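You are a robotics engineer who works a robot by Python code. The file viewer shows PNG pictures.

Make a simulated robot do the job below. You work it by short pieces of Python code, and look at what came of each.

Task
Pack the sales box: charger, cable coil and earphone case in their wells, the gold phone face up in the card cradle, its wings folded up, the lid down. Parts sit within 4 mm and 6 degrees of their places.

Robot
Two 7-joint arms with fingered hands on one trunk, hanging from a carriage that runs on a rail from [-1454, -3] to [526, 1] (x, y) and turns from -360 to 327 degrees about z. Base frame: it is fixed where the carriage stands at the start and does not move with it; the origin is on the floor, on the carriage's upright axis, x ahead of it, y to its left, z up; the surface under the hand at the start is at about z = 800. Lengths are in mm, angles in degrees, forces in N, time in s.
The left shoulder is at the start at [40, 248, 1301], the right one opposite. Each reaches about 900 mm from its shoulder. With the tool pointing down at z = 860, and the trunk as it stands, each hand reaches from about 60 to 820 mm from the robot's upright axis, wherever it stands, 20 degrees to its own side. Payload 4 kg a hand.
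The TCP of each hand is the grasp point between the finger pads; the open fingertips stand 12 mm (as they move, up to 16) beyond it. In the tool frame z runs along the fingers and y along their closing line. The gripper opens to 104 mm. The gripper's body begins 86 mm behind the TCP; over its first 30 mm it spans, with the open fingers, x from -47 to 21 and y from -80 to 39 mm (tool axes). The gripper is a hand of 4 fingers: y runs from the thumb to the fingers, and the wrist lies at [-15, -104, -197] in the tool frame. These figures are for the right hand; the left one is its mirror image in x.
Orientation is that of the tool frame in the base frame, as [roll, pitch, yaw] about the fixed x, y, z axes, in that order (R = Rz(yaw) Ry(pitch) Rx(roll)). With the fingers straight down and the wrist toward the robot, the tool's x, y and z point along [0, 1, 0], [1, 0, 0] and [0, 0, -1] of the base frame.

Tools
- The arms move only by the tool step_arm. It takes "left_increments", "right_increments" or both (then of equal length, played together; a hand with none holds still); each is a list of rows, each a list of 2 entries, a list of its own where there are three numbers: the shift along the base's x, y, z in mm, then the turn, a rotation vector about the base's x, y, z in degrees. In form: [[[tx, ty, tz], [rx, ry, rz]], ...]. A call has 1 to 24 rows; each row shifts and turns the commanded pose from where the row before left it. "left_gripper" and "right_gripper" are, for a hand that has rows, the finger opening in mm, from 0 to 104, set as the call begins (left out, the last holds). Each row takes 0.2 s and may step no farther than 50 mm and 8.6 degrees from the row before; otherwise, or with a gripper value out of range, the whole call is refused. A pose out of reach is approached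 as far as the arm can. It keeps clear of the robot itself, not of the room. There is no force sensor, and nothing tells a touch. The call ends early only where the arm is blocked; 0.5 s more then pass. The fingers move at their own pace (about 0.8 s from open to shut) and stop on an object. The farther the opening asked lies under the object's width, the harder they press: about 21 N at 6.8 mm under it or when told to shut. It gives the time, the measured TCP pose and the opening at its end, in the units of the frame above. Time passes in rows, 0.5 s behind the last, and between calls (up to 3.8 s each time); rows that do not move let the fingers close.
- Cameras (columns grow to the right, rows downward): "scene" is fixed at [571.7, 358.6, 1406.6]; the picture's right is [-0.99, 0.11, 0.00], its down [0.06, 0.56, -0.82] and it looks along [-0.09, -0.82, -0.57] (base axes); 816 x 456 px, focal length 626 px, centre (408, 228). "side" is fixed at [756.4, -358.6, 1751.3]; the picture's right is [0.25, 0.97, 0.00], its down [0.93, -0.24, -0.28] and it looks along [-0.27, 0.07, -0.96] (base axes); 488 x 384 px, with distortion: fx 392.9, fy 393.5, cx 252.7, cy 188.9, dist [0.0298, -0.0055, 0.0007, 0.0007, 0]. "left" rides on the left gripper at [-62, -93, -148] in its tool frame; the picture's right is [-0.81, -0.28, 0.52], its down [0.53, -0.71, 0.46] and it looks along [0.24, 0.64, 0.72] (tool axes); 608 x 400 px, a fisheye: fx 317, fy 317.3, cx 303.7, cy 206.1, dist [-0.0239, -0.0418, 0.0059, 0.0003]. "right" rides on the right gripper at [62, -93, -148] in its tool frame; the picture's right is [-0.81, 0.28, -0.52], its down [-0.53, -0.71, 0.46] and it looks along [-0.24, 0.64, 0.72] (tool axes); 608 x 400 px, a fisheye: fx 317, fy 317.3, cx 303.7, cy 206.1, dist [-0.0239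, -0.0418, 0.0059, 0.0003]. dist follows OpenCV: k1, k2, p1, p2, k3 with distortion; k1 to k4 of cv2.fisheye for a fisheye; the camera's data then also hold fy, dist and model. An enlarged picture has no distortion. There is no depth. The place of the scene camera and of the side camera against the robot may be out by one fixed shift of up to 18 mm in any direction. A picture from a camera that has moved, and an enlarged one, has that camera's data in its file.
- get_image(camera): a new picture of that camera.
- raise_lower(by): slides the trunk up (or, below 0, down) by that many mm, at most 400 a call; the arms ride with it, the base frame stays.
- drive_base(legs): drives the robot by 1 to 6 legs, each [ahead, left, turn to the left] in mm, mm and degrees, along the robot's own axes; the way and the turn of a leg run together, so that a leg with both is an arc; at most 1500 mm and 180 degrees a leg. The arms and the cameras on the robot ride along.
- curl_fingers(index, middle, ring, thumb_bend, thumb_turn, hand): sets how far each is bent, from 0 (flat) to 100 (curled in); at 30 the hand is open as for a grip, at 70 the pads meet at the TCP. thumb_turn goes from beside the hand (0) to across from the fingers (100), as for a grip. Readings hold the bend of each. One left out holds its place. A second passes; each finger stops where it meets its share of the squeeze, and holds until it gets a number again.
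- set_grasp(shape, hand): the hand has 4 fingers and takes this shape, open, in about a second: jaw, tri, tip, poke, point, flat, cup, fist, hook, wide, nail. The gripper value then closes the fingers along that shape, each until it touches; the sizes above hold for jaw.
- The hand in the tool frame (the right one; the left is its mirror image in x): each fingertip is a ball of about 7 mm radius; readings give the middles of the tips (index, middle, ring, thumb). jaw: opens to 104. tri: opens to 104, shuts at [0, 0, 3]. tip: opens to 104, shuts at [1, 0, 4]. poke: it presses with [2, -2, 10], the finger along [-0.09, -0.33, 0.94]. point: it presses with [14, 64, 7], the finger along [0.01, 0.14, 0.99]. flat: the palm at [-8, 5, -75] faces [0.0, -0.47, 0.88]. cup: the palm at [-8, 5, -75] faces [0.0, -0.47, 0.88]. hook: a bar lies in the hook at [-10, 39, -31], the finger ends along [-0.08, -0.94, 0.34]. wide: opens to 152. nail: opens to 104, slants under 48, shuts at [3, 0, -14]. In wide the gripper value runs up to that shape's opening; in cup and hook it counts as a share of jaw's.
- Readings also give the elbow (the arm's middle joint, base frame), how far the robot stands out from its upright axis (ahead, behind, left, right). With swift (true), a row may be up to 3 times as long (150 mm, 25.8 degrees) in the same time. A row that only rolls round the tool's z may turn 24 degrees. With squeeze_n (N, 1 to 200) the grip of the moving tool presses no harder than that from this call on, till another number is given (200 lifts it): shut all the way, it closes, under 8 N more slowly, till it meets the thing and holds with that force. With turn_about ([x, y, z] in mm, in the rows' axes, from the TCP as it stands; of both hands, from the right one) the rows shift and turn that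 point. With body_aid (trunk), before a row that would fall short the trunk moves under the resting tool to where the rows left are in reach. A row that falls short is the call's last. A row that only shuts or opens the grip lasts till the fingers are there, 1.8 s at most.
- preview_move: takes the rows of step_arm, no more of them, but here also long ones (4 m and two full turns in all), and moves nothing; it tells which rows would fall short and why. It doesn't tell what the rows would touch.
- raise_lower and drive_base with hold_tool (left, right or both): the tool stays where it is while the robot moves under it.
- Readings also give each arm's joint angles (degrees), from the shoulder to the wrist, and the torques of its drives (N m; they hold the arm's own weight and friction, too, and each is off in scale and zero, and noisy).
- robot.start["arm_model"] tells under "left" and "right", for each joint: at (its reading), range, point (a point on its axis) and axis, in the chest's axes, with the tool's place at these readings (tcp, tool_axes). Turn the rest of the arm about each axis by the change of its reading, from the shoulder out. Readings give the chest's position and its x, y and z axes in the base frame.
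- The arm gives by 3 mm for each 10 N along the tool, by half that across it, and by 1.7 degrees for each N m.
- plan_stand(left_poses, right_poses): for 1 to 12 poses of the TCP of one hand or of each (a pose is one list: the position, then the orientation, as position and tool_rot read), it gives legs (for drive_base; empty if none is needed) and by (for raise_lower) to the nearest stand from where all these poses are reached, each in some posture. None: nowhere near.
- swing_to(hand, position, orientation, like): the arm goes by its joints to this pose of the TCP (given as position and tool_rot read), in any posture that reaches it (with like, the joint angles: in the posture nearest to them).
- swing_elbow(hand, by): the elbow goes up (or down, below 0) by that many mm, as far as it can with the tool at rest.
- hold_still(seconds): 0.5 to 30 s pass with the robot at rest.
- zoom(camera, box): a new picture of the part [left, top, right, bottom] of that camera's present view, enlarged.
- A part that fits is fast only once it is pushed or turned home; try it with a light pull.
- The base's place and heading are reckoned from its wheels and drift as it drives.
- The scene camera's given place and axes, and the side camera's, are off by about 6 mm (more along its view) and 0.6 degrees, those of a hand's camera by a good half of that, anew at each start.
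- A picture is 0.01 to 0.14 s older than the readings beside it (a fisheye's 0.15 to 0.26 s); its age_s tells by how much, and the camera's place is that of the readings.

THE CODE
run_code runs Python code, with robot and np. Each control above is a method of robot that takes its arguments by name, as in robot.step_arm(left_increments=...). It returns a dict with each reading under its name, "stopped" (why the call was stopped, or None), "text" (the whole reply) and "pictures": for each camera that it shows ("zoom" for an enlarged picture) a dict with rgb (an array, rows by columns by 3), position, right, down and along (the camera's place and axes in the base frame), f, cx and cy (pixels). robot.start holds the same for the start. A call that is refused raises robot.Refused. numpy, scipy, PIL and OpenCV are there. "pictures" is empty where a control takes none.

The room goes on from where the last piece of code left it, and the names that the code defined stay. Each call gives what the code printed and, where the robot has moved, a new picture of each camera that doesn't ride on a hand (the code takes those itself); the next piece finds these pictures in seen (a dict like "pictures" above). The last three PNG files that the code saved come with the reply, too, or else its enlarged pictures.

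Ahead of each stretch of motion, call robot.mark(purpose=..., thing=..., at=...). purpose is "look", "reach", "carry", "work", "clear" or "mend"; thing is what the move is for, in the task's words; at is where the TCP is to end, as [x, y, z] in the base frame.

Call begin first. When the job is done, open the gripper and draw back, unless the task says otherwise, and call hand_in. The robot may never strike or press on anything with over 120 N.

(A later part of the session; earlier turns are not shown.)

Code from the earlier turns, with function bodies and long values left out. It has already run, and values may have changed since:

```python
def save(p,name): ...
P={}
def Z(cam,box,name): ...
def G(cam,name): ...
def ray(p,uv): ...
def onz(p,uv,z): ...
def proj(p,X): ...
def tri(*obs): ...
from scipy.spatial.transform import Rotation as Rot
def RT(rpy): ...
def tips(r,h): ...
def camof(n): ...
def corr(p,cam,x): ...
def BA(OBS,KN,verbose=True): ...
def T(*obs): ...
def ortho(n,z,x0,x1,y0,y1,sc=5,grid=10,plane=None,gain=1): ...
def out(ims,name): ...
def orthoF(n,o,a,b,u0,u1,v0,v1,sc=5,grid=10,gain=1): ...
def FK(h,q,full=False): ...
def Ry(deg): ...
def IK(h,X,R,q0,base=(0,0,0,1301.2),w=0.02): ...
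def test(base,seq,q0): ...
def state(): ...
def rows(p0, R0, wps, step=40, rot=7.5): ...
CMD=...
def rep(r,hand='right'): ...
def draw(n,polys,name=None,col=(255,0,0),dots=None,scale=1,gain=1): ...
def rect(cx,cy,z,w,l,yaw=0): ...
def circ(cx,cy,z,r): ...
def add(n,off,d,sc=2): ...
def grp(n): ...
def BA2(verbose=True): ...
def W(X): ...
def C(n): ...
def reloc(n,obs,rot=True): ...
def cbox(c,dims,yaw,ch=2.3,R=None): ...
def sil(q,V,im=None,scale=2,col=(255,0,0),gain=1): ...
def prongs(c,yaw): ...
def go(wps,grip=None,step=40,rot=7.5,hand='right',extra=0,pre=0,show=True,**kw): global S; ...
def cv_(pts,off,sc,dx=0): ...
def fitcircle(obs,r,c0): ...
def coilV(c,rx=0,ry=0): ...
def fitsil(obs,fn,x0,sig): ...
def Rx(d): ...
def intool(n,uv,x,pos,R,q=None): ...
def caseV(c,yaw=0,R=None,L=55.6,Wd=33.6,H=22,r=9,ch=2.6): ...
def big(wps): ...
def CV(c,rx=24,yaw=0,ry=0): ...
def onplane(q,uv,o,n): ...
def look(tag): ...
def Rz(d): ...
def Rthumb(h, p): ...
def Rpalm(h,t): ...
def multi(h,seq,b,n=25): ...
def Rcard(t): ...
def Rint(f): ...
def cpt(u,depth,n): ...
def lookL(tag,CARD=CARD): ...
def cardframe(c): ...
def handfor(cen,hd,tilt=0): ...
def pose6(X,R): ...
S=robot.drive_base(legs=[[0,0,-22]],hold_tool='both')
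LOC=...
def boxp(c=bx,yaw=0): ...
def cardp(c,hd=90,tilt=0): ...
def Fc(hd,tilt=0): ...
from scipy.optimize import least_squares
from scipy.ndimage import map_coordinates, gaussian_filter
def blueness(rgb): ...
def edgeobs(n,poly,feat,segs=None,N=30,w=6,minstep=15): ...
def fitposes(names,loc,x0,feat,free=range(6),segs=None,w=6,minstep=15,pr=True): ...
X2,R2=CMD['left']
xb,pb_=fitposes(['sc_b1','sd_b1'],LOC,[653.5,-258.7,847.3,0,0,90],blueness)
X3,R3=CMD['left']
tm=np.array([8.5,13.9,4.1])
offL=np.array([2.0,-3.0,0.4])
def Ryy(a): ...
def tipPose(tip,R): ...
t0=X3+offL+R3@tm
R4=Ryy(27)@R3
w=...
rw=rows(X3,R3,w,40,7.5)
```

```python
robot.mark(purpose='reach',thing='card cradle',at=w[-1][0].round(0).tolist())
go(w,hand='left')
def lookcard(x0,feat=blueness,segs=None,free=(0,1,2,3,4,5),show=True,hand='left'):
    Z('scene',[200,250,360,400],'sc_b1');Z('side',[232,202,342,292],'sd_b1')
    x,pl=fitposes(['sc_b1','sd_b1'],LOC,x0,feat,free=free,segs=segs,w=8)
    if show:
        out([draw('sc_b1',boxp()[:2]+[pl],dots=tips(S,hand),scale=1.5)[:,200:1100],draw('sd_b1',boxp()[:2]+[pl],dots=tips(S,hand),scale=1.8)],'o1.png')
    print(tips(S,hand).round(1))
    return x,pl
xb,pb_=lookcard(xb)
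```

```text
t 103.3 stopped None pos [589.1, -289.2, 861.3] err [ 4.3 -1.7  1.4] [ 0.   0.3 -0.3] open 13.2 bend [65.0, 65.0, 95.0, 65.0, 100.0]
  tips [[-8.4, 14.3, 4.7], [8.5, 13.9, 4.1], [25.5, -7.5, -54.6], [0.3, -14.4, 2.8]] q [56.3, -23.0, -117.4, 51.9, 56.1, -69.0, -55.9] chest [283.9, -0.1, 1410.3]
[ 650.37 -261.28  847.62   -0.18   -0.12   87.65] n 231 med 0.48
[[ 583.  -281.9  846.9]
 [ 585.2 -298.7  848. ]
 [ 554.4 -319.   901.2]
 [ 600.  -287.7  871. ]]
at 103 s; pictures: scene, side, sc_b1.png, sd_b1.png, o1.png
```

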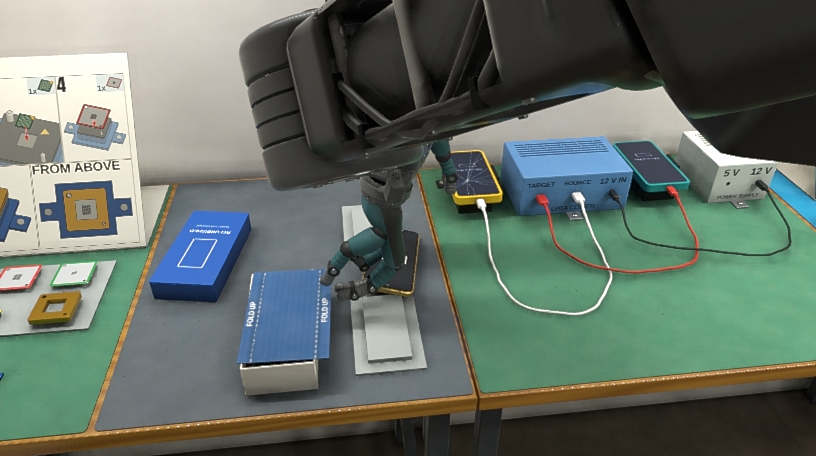

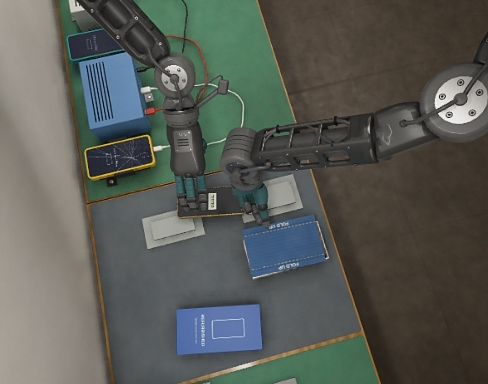

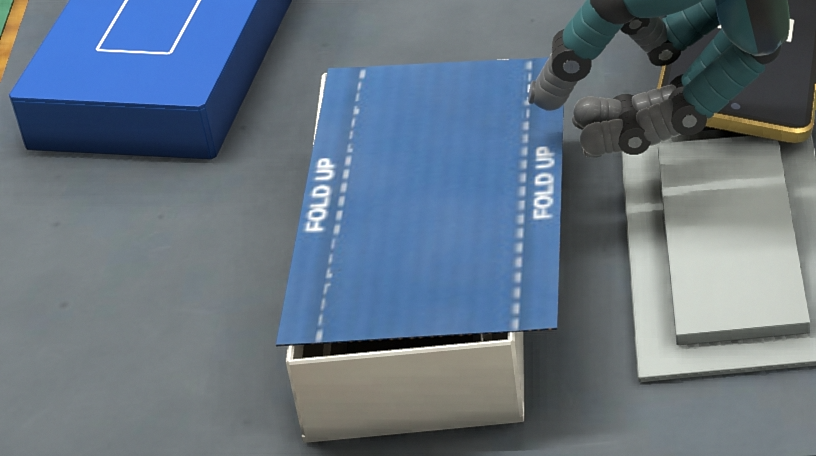

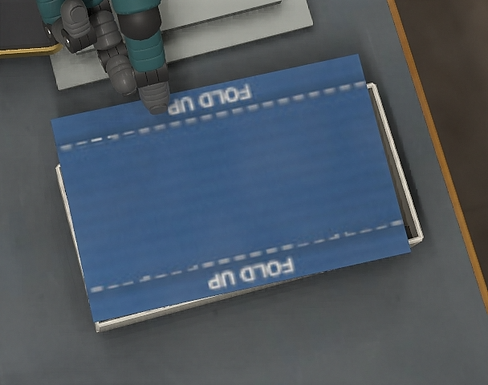

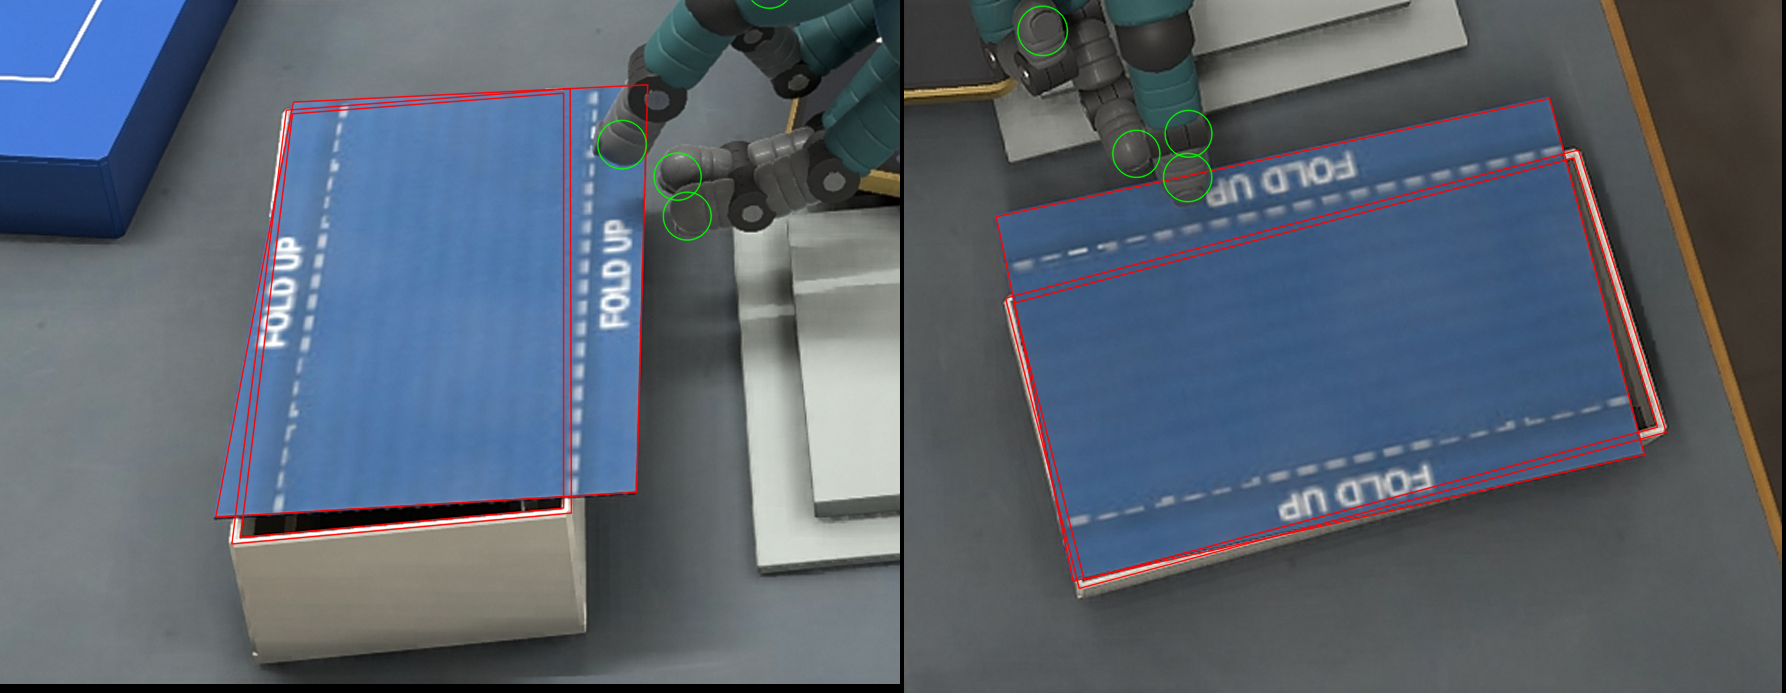

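```python
X,R=CMD['left']
robot.mark(purpose='work',thing='card cradle',at=(X+[14,0,-0.5]).round(0).tolist())
go([(X+[8.8,0,-0.6],R,3)],hand='left')
xb,pb_=lookcard(xb+[5,1.2,0,0,0,1.2])
```

```text
t 104.2 stopped None pos [597.1, -290.7, 861.0] err [ 3.5 -3.2  1.7] [ 0.   0.3 -0.3] open 13.2 bend [65.0, 65.0, 95.0, 65.0, 100.0]
  tips [[-8.4, 14.3, 4.7], [8.5, 13.9, 4.1], [25.5, -7.5, -54.6], [0.3, -14.4, 2.8]] q [52.9, -21.8, -112.0, 50.2, 50.4, -70.6, -59.1] chest [286.7, 1.7, 1410.9]
[ 652.56 -260.54  847.63   -0.16   -0.22   89.1 ] n 230 med 0.46
[[ 591.  -283.4  846.6]
 [ 593.2 -300.2  847.7]
 [ 562.4 -320.5  900.9]
 [ 608.  -289.2  870.7]]
at 104 s; pictures: scene, side, sc_b1.png, sd_b1.png, o1.png
```

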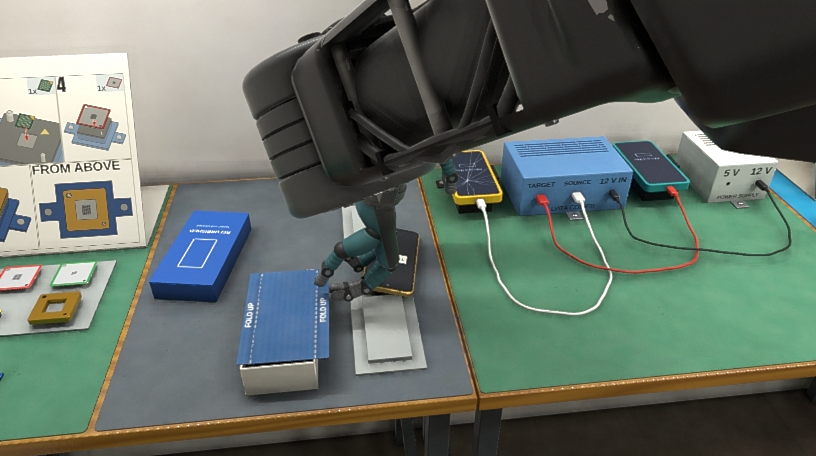

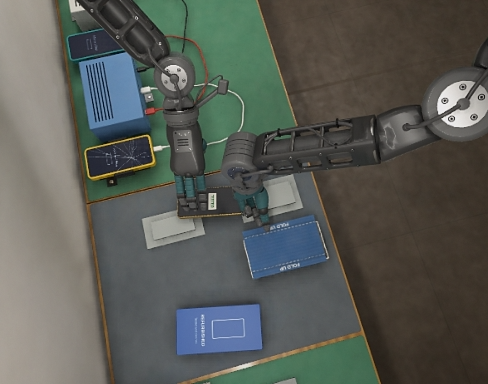

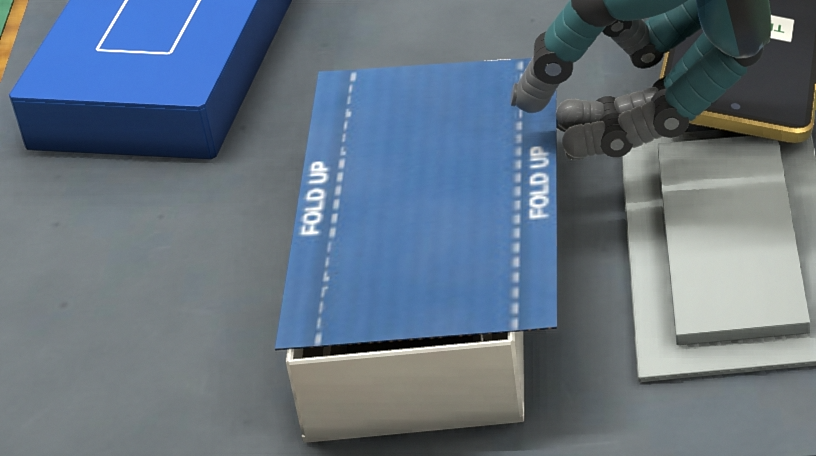

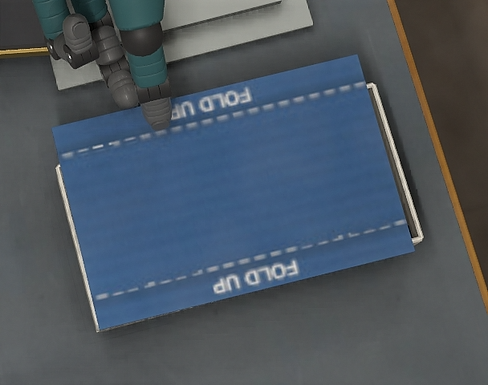

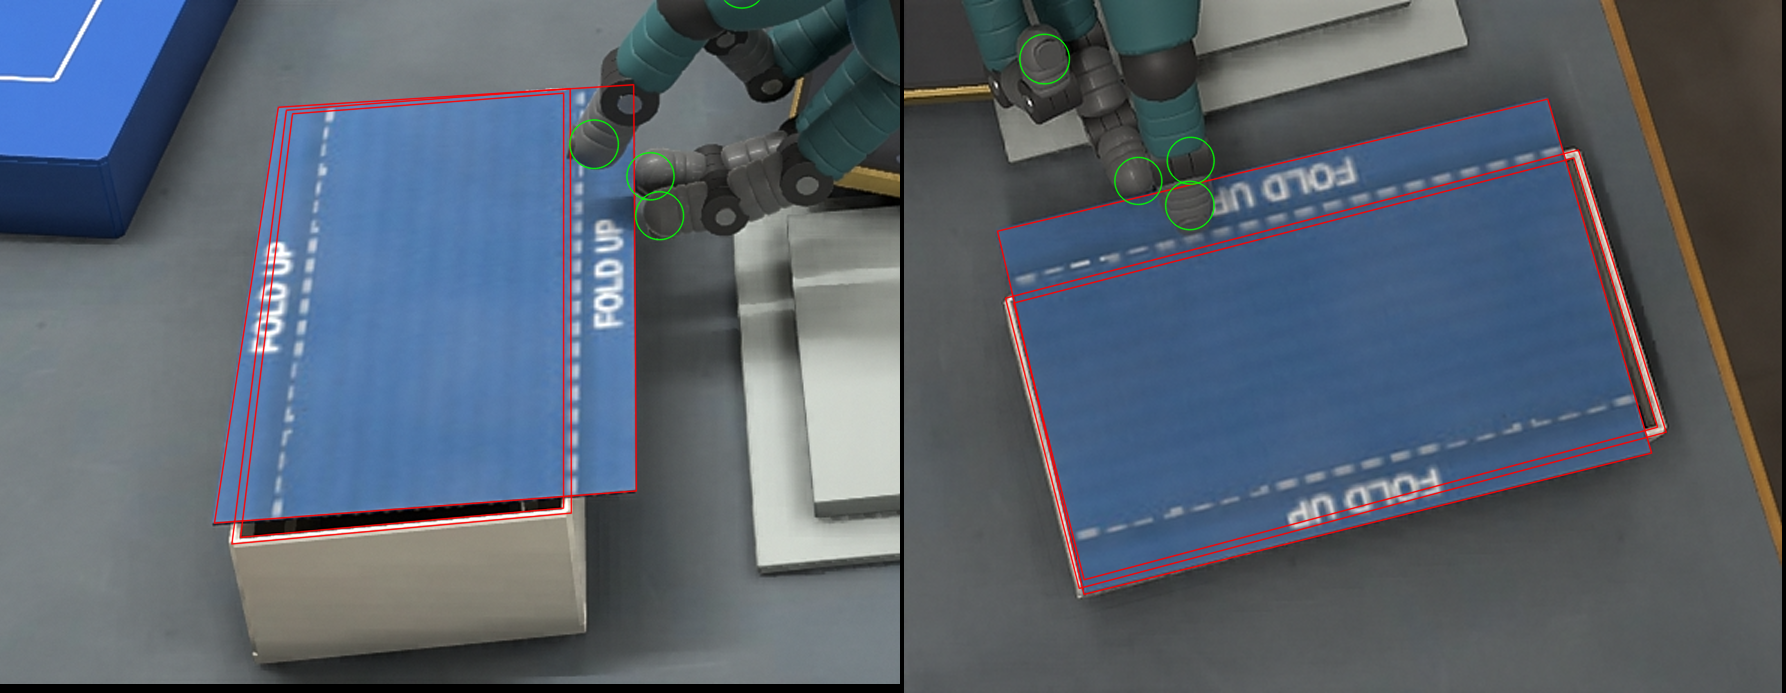

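```python
X,R=CMD['left']; Xc=X.copy()
robot.mark(purpose='work',thing='card cradle',at=(X+[8,23,0]).round(0).tolist())
go([(X+[-2,2,0],R,5),(X+[-2,21.5,0],R,12),(X+[0,22,0],R,5),(X+[5.5,22.7,0],R,2.8)],hand='left')
xb,pb_=lookcard(xb+[5,1.2,0,0,0,0.6])
```

```text
t 105.7 stopped None pos [602.1, -269.4, 860.7] err [ 3.  -4.6  1.4] [ 0.1  0.4 -0.3] open 13.2 bend [65.0, 65.0, 95.0, 65.0, 100.0]
  tips [[-8.4, 14.3, 4.7], [8.5, 13.9, 4.1], [25.5, -7.5, -54.6], [0.3, -14.4, 2.8]] q [48.0, -15.0, -102.8, 57.9, 39.3, -75.8, -60.8] chest [286.0, 1.1, 1409.7]
[ 657.23 -259.83  847.54   -0.11   -0.04   90.49] n 214 med 0.5
[[ 595.9 -262.1  846.3]
 [ 598.1 -278.9  847.4]
 [ 567.5 -299.2  900.7]
 [ 613.  -267.9  870.4]]
at 106 s; pictures: scene, side, sc_b1.png, sd_b1.png, o1.png
```

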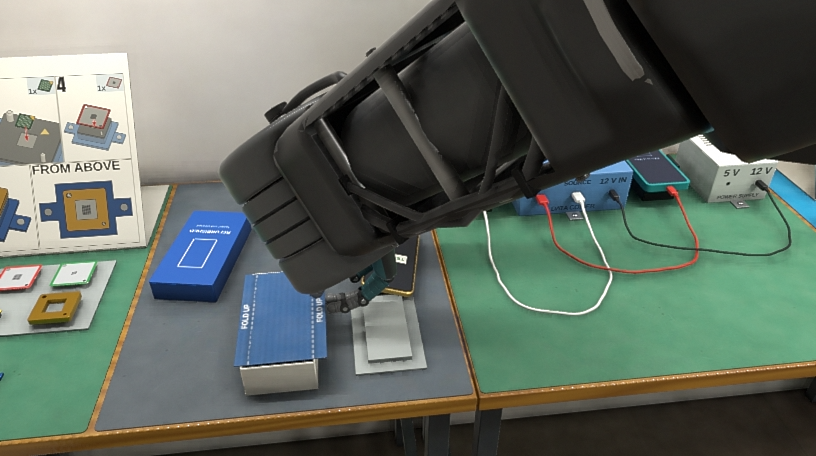

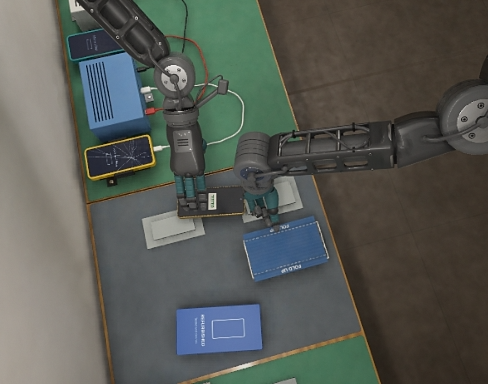

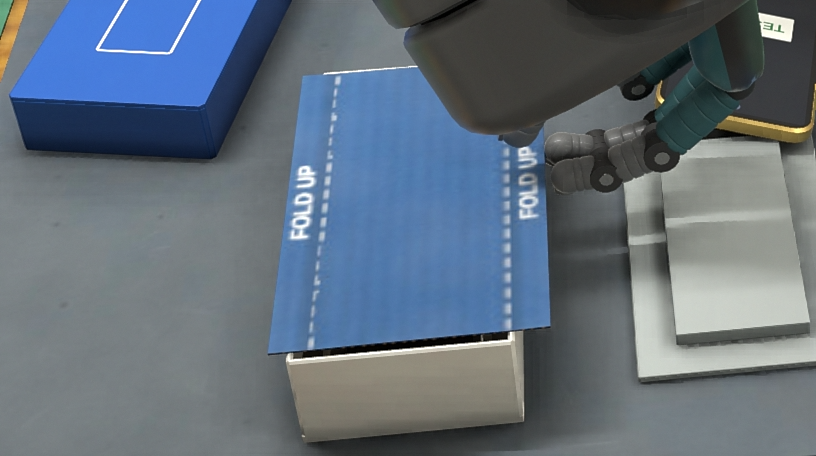

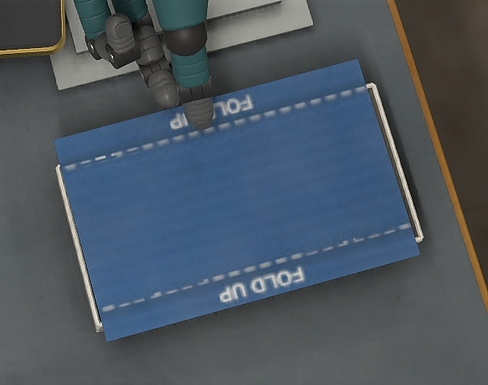

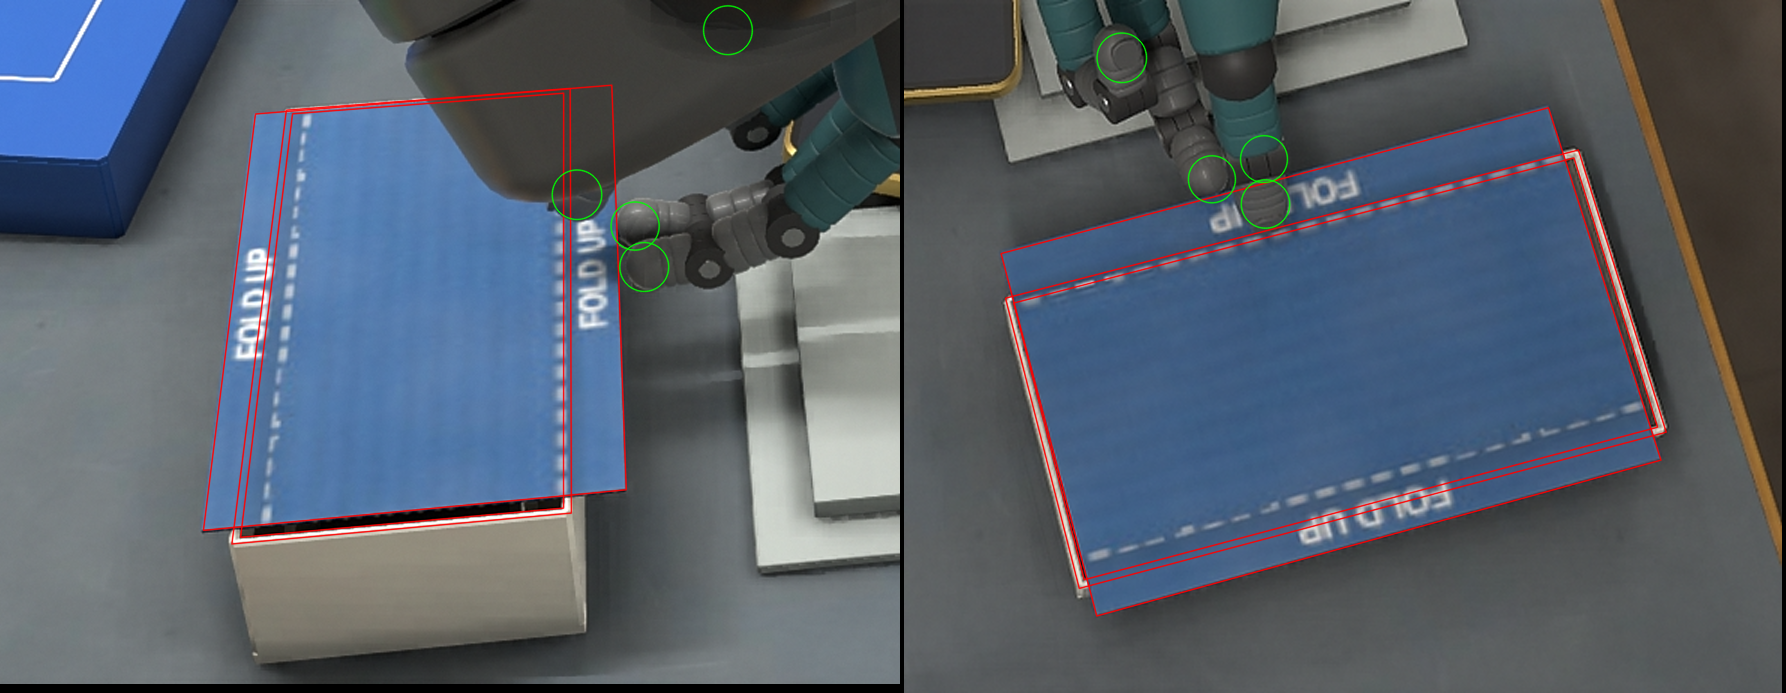

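```python
X,R=CMD['left']
go([(X+[2.6,1.9,0],R,1.7)],hand='left')
xb,pb_=lookcard(xb+[2.7,1.0,0,0,0,-0.4])
```

```text
t 106.4 stopped None pos [604.3, -267.4, 860.5] err [ 2.6 -4.5  1.2] [ 0.   0.3 -0.3] open 13.2 bend [65.0, 65.0, 95.0, 65.0, 100.0]
  tips [[-8.4, 14.3, 4.7], [8.5, 13.9, 4.1], [25.5, -7.5, -54.6], [0.3, -14.4, 2.8]] q [45.9, -13.9, -99.7, 58.6, 35.9, -77.0, -62.5] chest [285.9, 1.0, 1410.1]
[ 659.87 -259.26  847.57   -0.16   -0.05   91.09] n 205 med 0.49
[[ 598.2 -260.1  846.1]
 [ 600.4 -276.9  847.2]
 [ 569.6 -297.2  900.4]
 [ 615.2 -265.9  870.2]]
at 106 s; pictures: scene, side, sc_b1.png, sd_b1.png, o1.png
```

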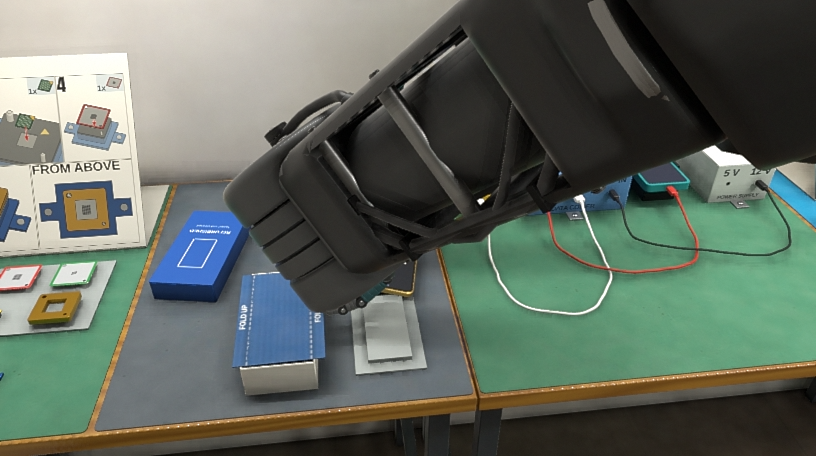

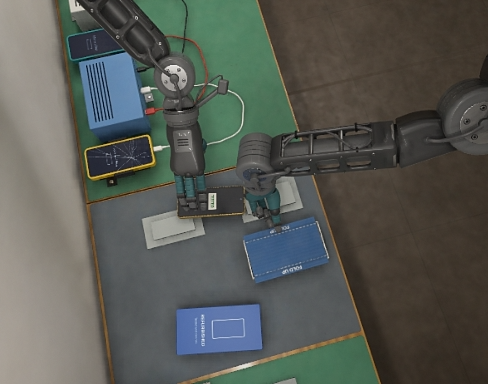

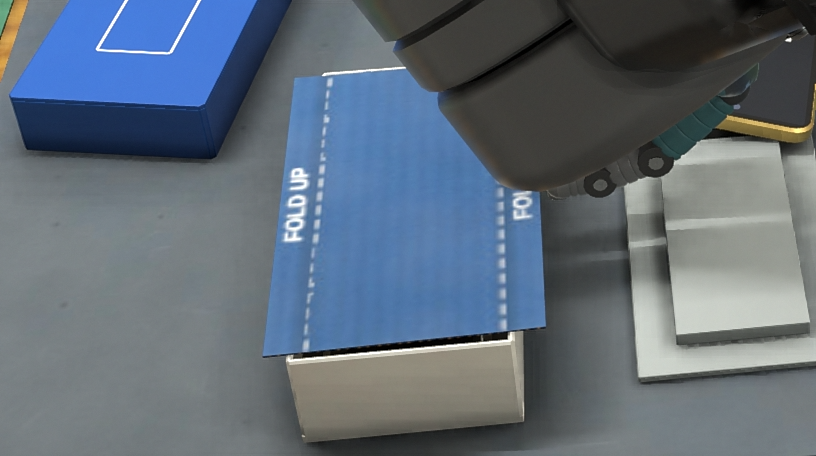

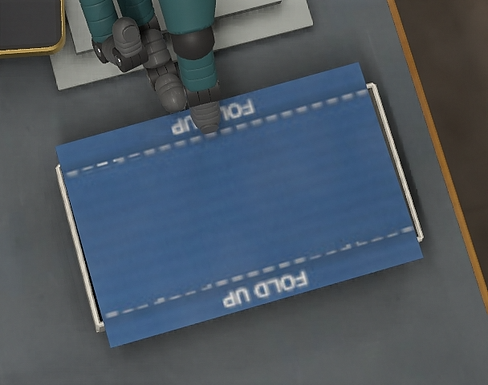

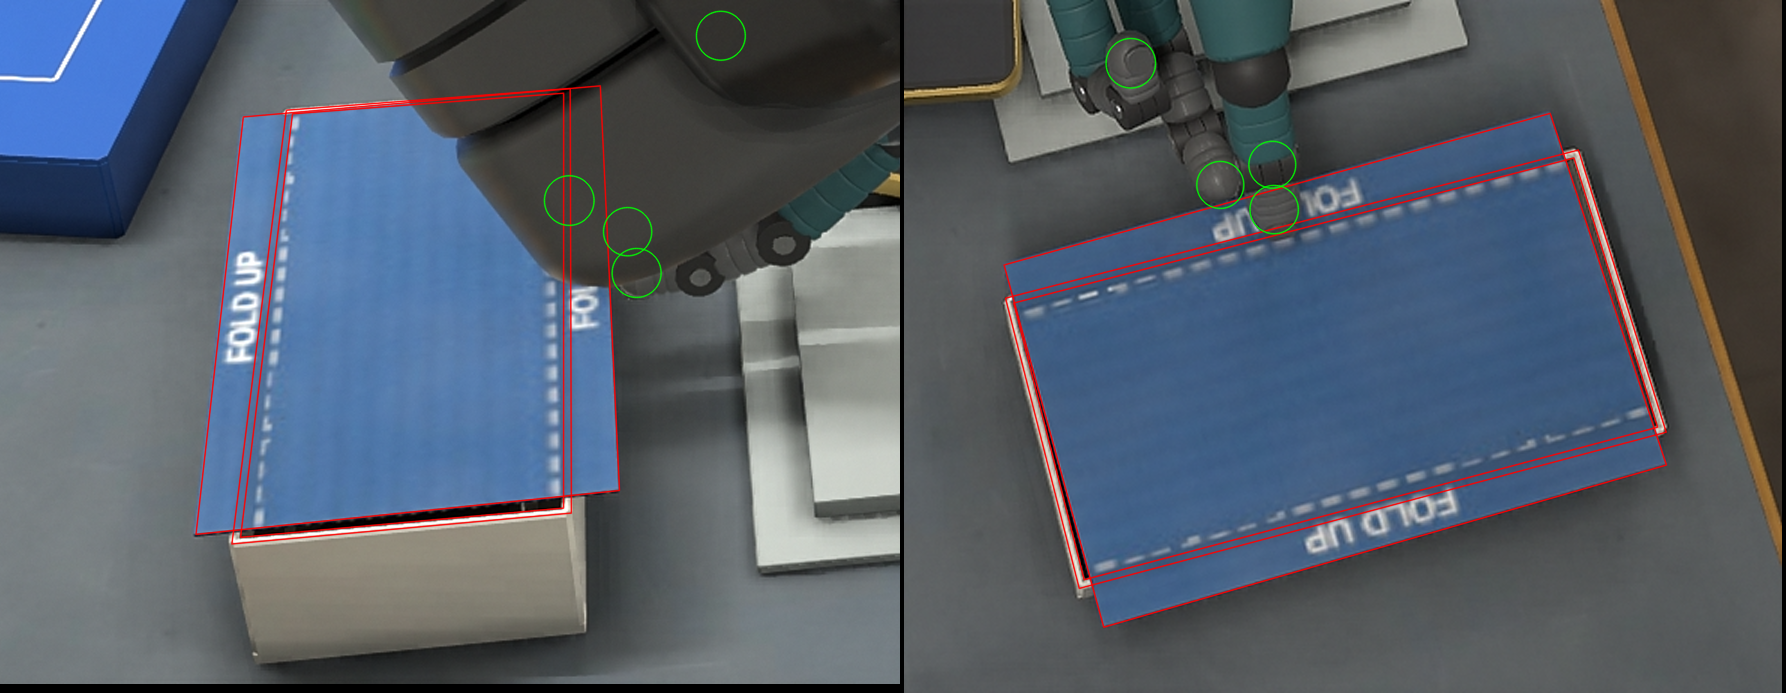

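```python
Z('scene',[222,335,342,402],'sc_c1');Z('side',[282,210,352,270],'sd_c1');Z('side',[222,222,292,288],'sd_c2')
out([draw('sc_c1',[],scale=2)],'o1.png')
out([ortho('sd_c1',846,600,720,-190,-160,sc=12,grid=5),],'o2.png')
out([np.concatenate([ortho('sc_c1',846,600,720,-190,-160,sc=12,grid=5),ortho('sd_c2',846,600,720,-360,-330,sc=12,grid=5),ortho('sc_b1',846,600,720,-360,-330,sc=12,grid=5)],0)],'o3.png')
```

```text
at 106 s; pictures: o1.png, o2.png, o3.png
```

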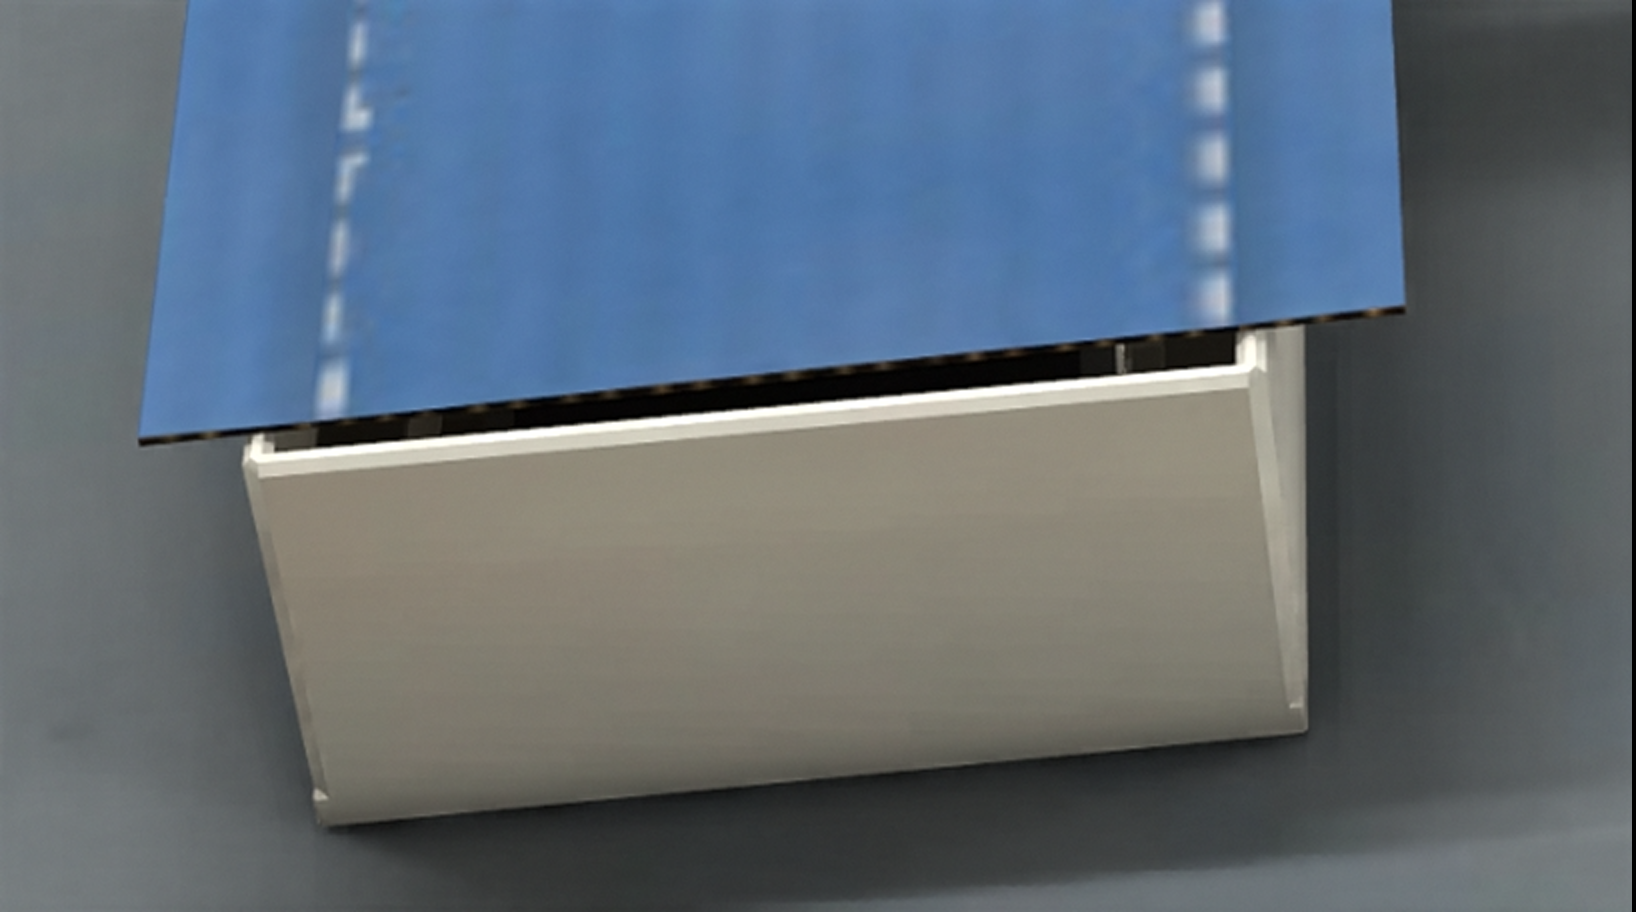

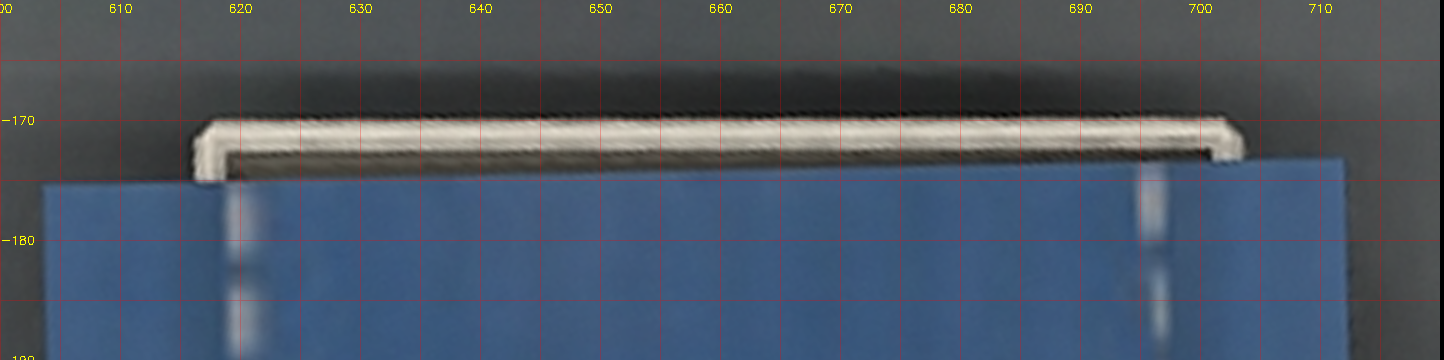

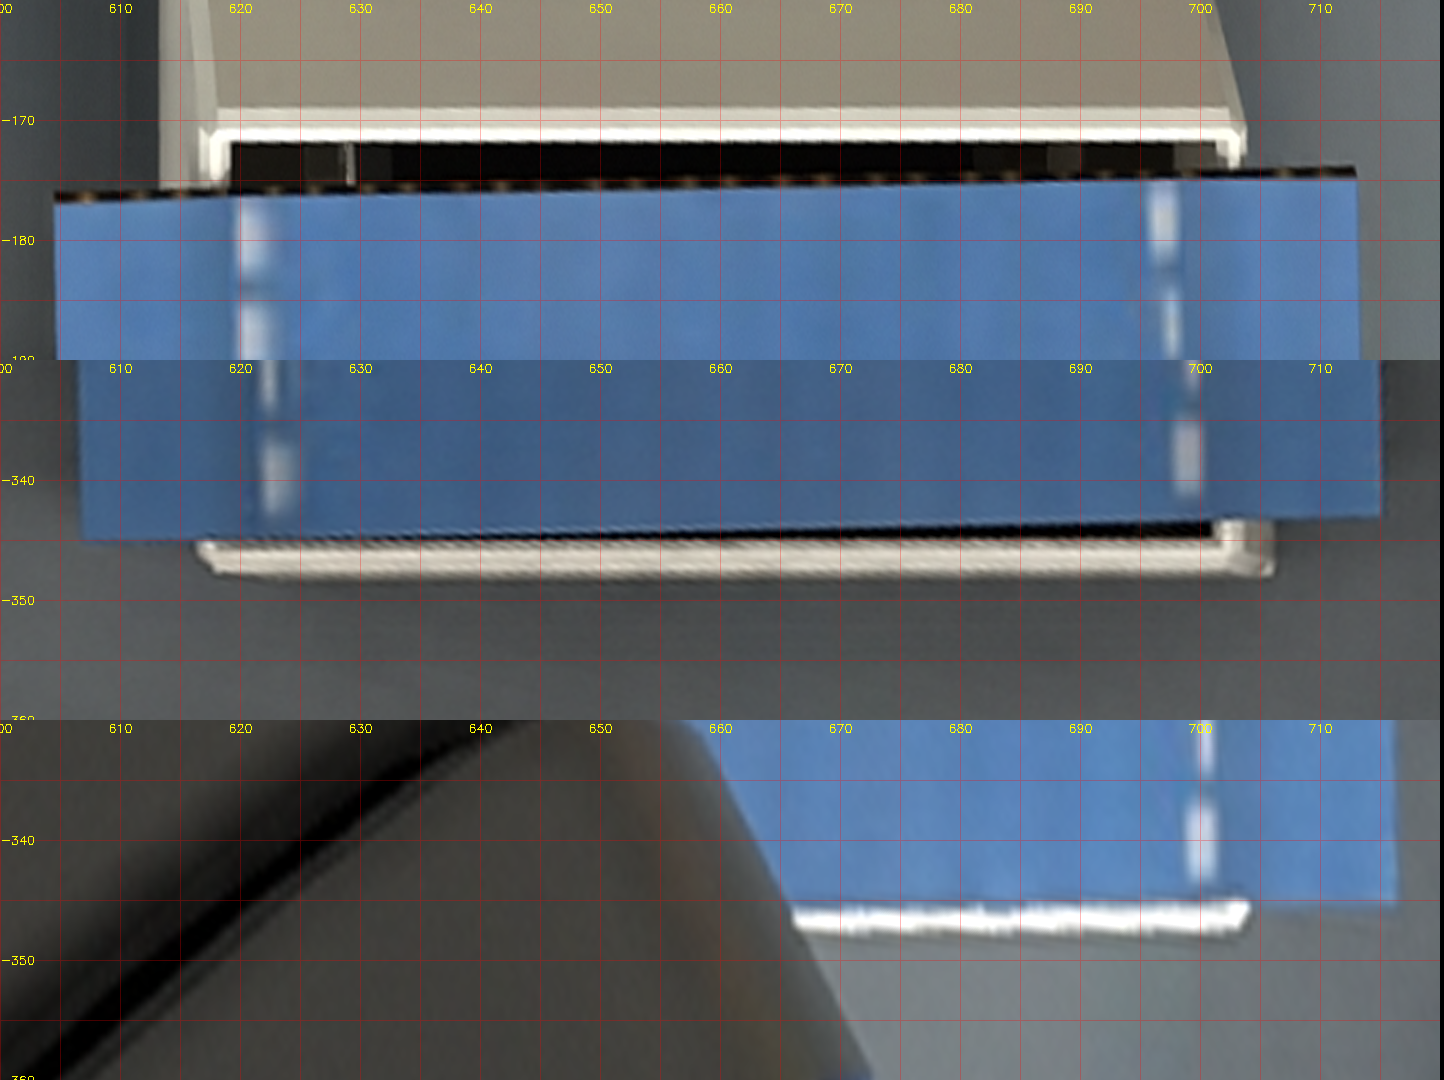

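```python
X,R=CMD['left']; Xc=X.copy()
robot.mark(purpose='work',thing='card cradle',at=(X+[0,92,0]).round(0).tolist())
go([(X+[-5,4,0],R,10),(X+[-7,86,0],R,42),(X+[-5.5,92,0],R,10),(X+[-1.2,92,0],R,2.2)],hand='left')
xb,pb_=lookcard(xb+[0.3,0,0,0,0,-0.4])
```

```text
t 108.0 stopped None pos [603.1, -175.4, 859.5] err [ 2.6 -4.5  0.2] [-0.1  0.2 -0.5] open 13.2 bend [65.0, 65.0, 95.0, 65.0, 100.0]
  tips [[-8.4, 14.3, 4.7], [8.5, 13.9, 4.1], [25.5, -7.5, -54.6], [0.3, -14.4, 2.8]] q [37.3, 4.1, -92.2, 82.7, 23.3, -85.1, -62.6] chest [285.4, 0.4, 1411.0]
[ 660.13 -259.53  848.9     0.55    0.69   90.97] n 130 med 0.22
[[ 597.  -168.1  845.1]
 [ 599.2 -184.9  846.2]
 [ 568.2 -205.   899.4]
 [ 614.  -173.9  869.2]]
at 108 s; pictures: scene, side, sc_b1.png, sd_b1.png, o1.png
```

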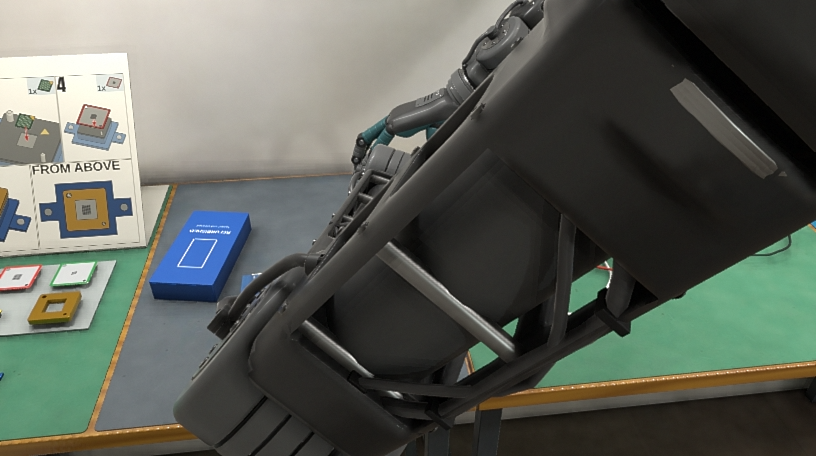

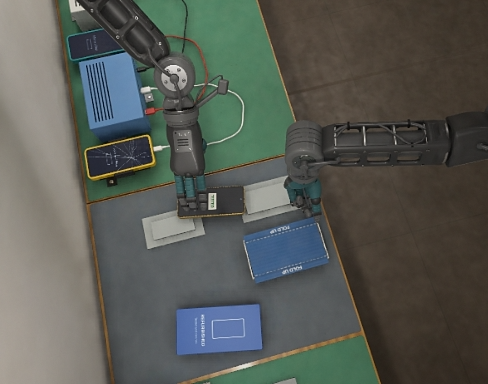

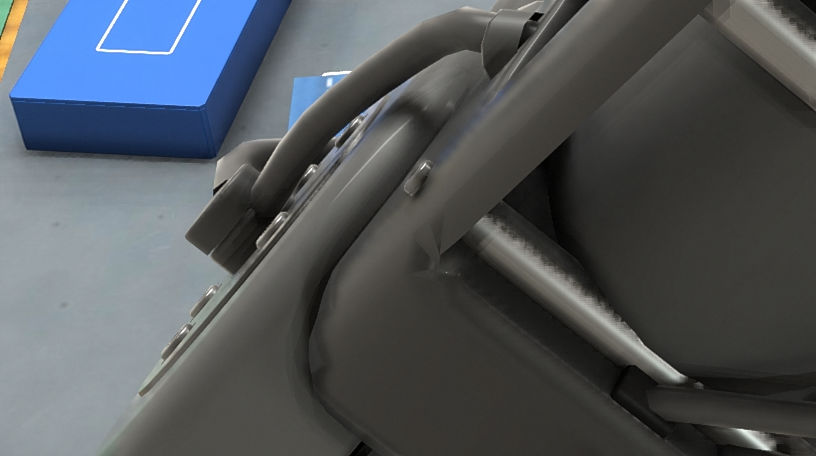

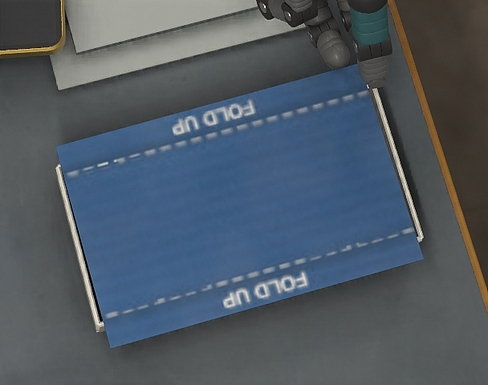

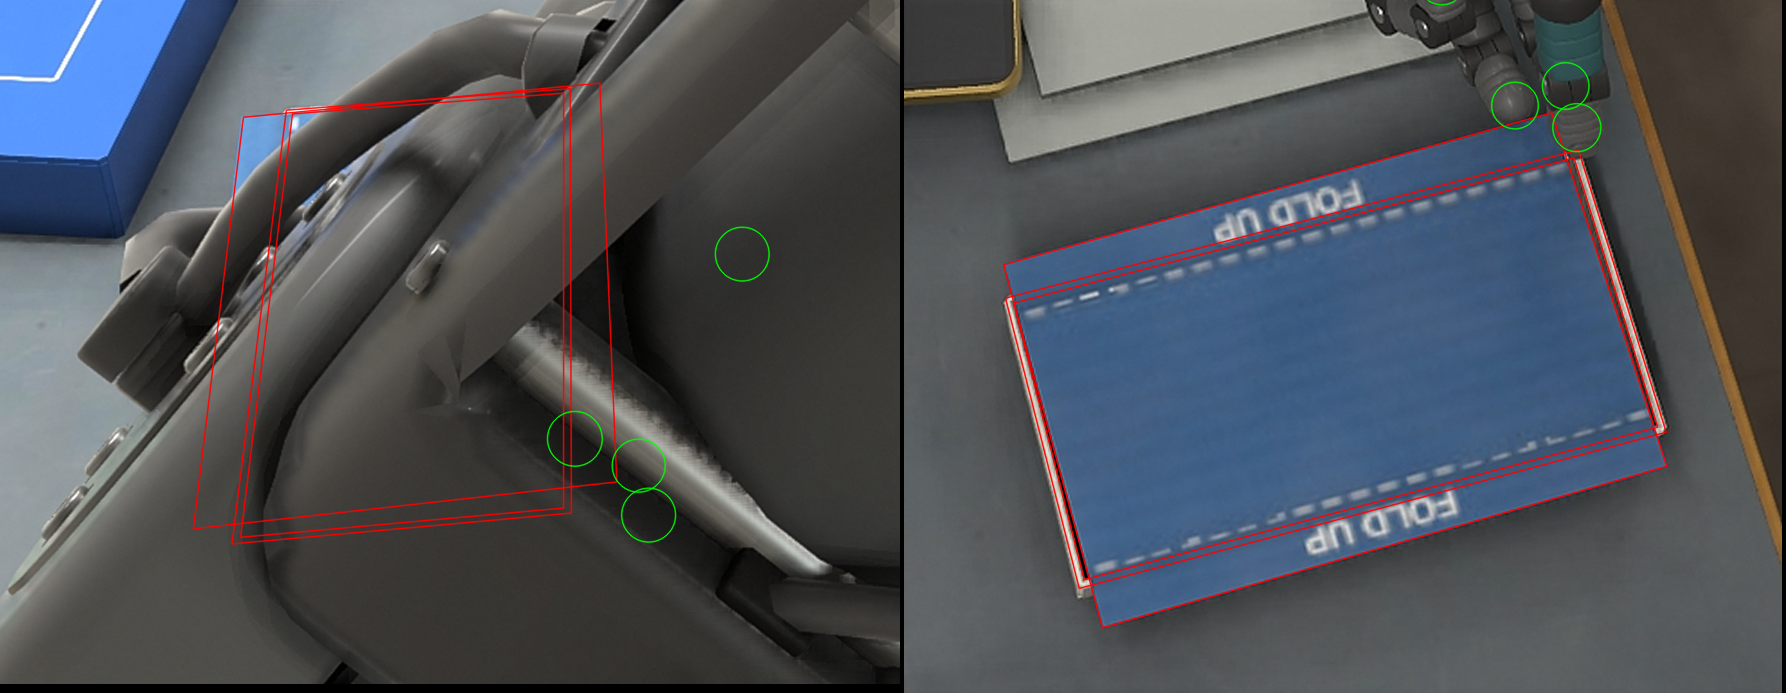

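```python
def sidecard(x0):
    Z('side',[232,202,342,292],'sd_b1')
    x=np.array(x0,float); x[2]=847.0; x[3:5]=0
    x,pl=fitposes(['sd_b1'],LOC,x,blueness,free=(0,1,5),w=8)
    e=np.radians(x[5]-90)*84.7
    print('+y end off',round(x[0]-e-659.9,2),' -y end off',round(x[0]+e-660.2,2),'y off',round(x[1]+258.75,2))
    return x,pl
xs,_=sidecard(xb)
```

```text
[ 659.88 -259.27  847.      0.      0.     90.95] n 119 med 0.48
+y end off -1.43  -y end off 1.08 y off -0.52
at 108 s; pictures: sd_b1.png
```

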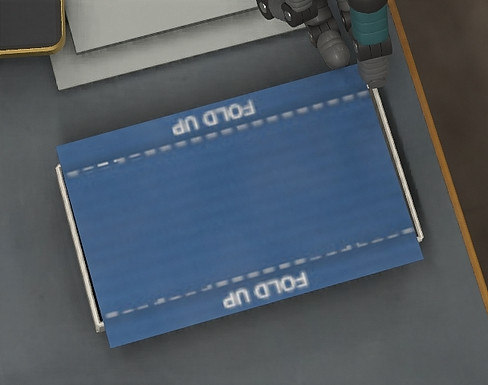

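```python
X,R=CMD['left']
go([(X+[1.7,0.3,0],R,1.7)],hand='left')
xs,_=sidecard(xs+[0.6,0,0,0,0,-0.6])
```

```text
t 108.6 stopped None pos [604.5, -173.4, 859.9] err [ 2.3 -2.8  0.6] [-0.1  0.3 -0.5] open 13.2 bend [65.0, 65.0, 95.0, 65.0, 100.0]
  tips [[-8.4, 14.3, 4.7], [8.5, 13.9, 4.1], [25.5, -7.5, -54.6], [0.3, -14.4, 2.8]] q [37.3, 4.4, -92.2, 82.8, 23.3, -85.0, -62.7] chest [285.3, 0.4, 1411.0]
[ 660.43 -259.18  847.      0.      0.     90.64] n 120 med 0.48
+y end off -0.42  -y end off 1.19 y off -0.43
at 109 s; pictures: scene, side, sd_b1.png
```

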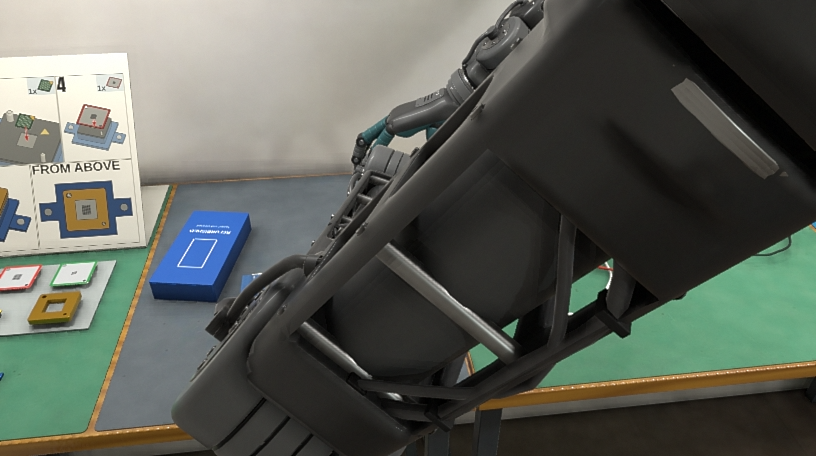

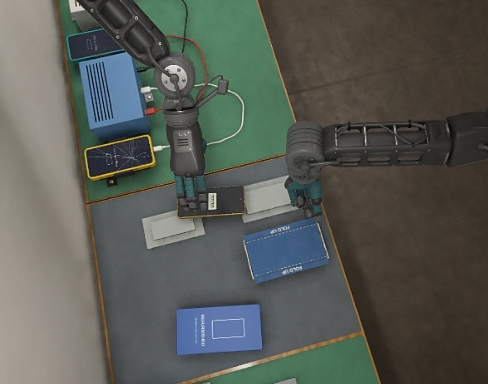

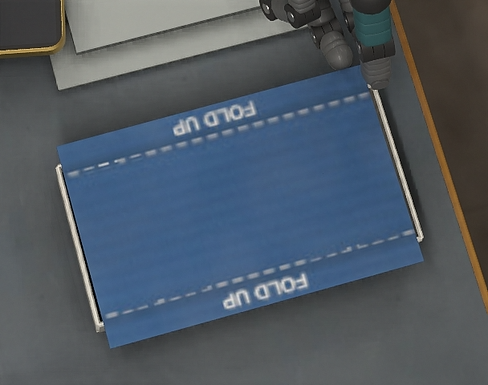

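```python
X,R=CMD['left']
Rp=Rz(15)@Ryy(10)@R
wl=[(X+[-12,2,2],R),(X+[-50,50,25],R),(np.array([470,70,900.]),Rp)]
r=robot.preview_move(left_increments=rows(X,R,wl,48,7.5)); print(r['text'])
```

```text
every row is in reach
left fingertips at the last pose, as now bent (base frame): [[462.0, 72.0, 888.0], [469.0, 55.0, 888.0], [453.0, 31.0, 946.0], [484.0, 72.0, 908.0]]
at 109 s; pictures: scene, side
```

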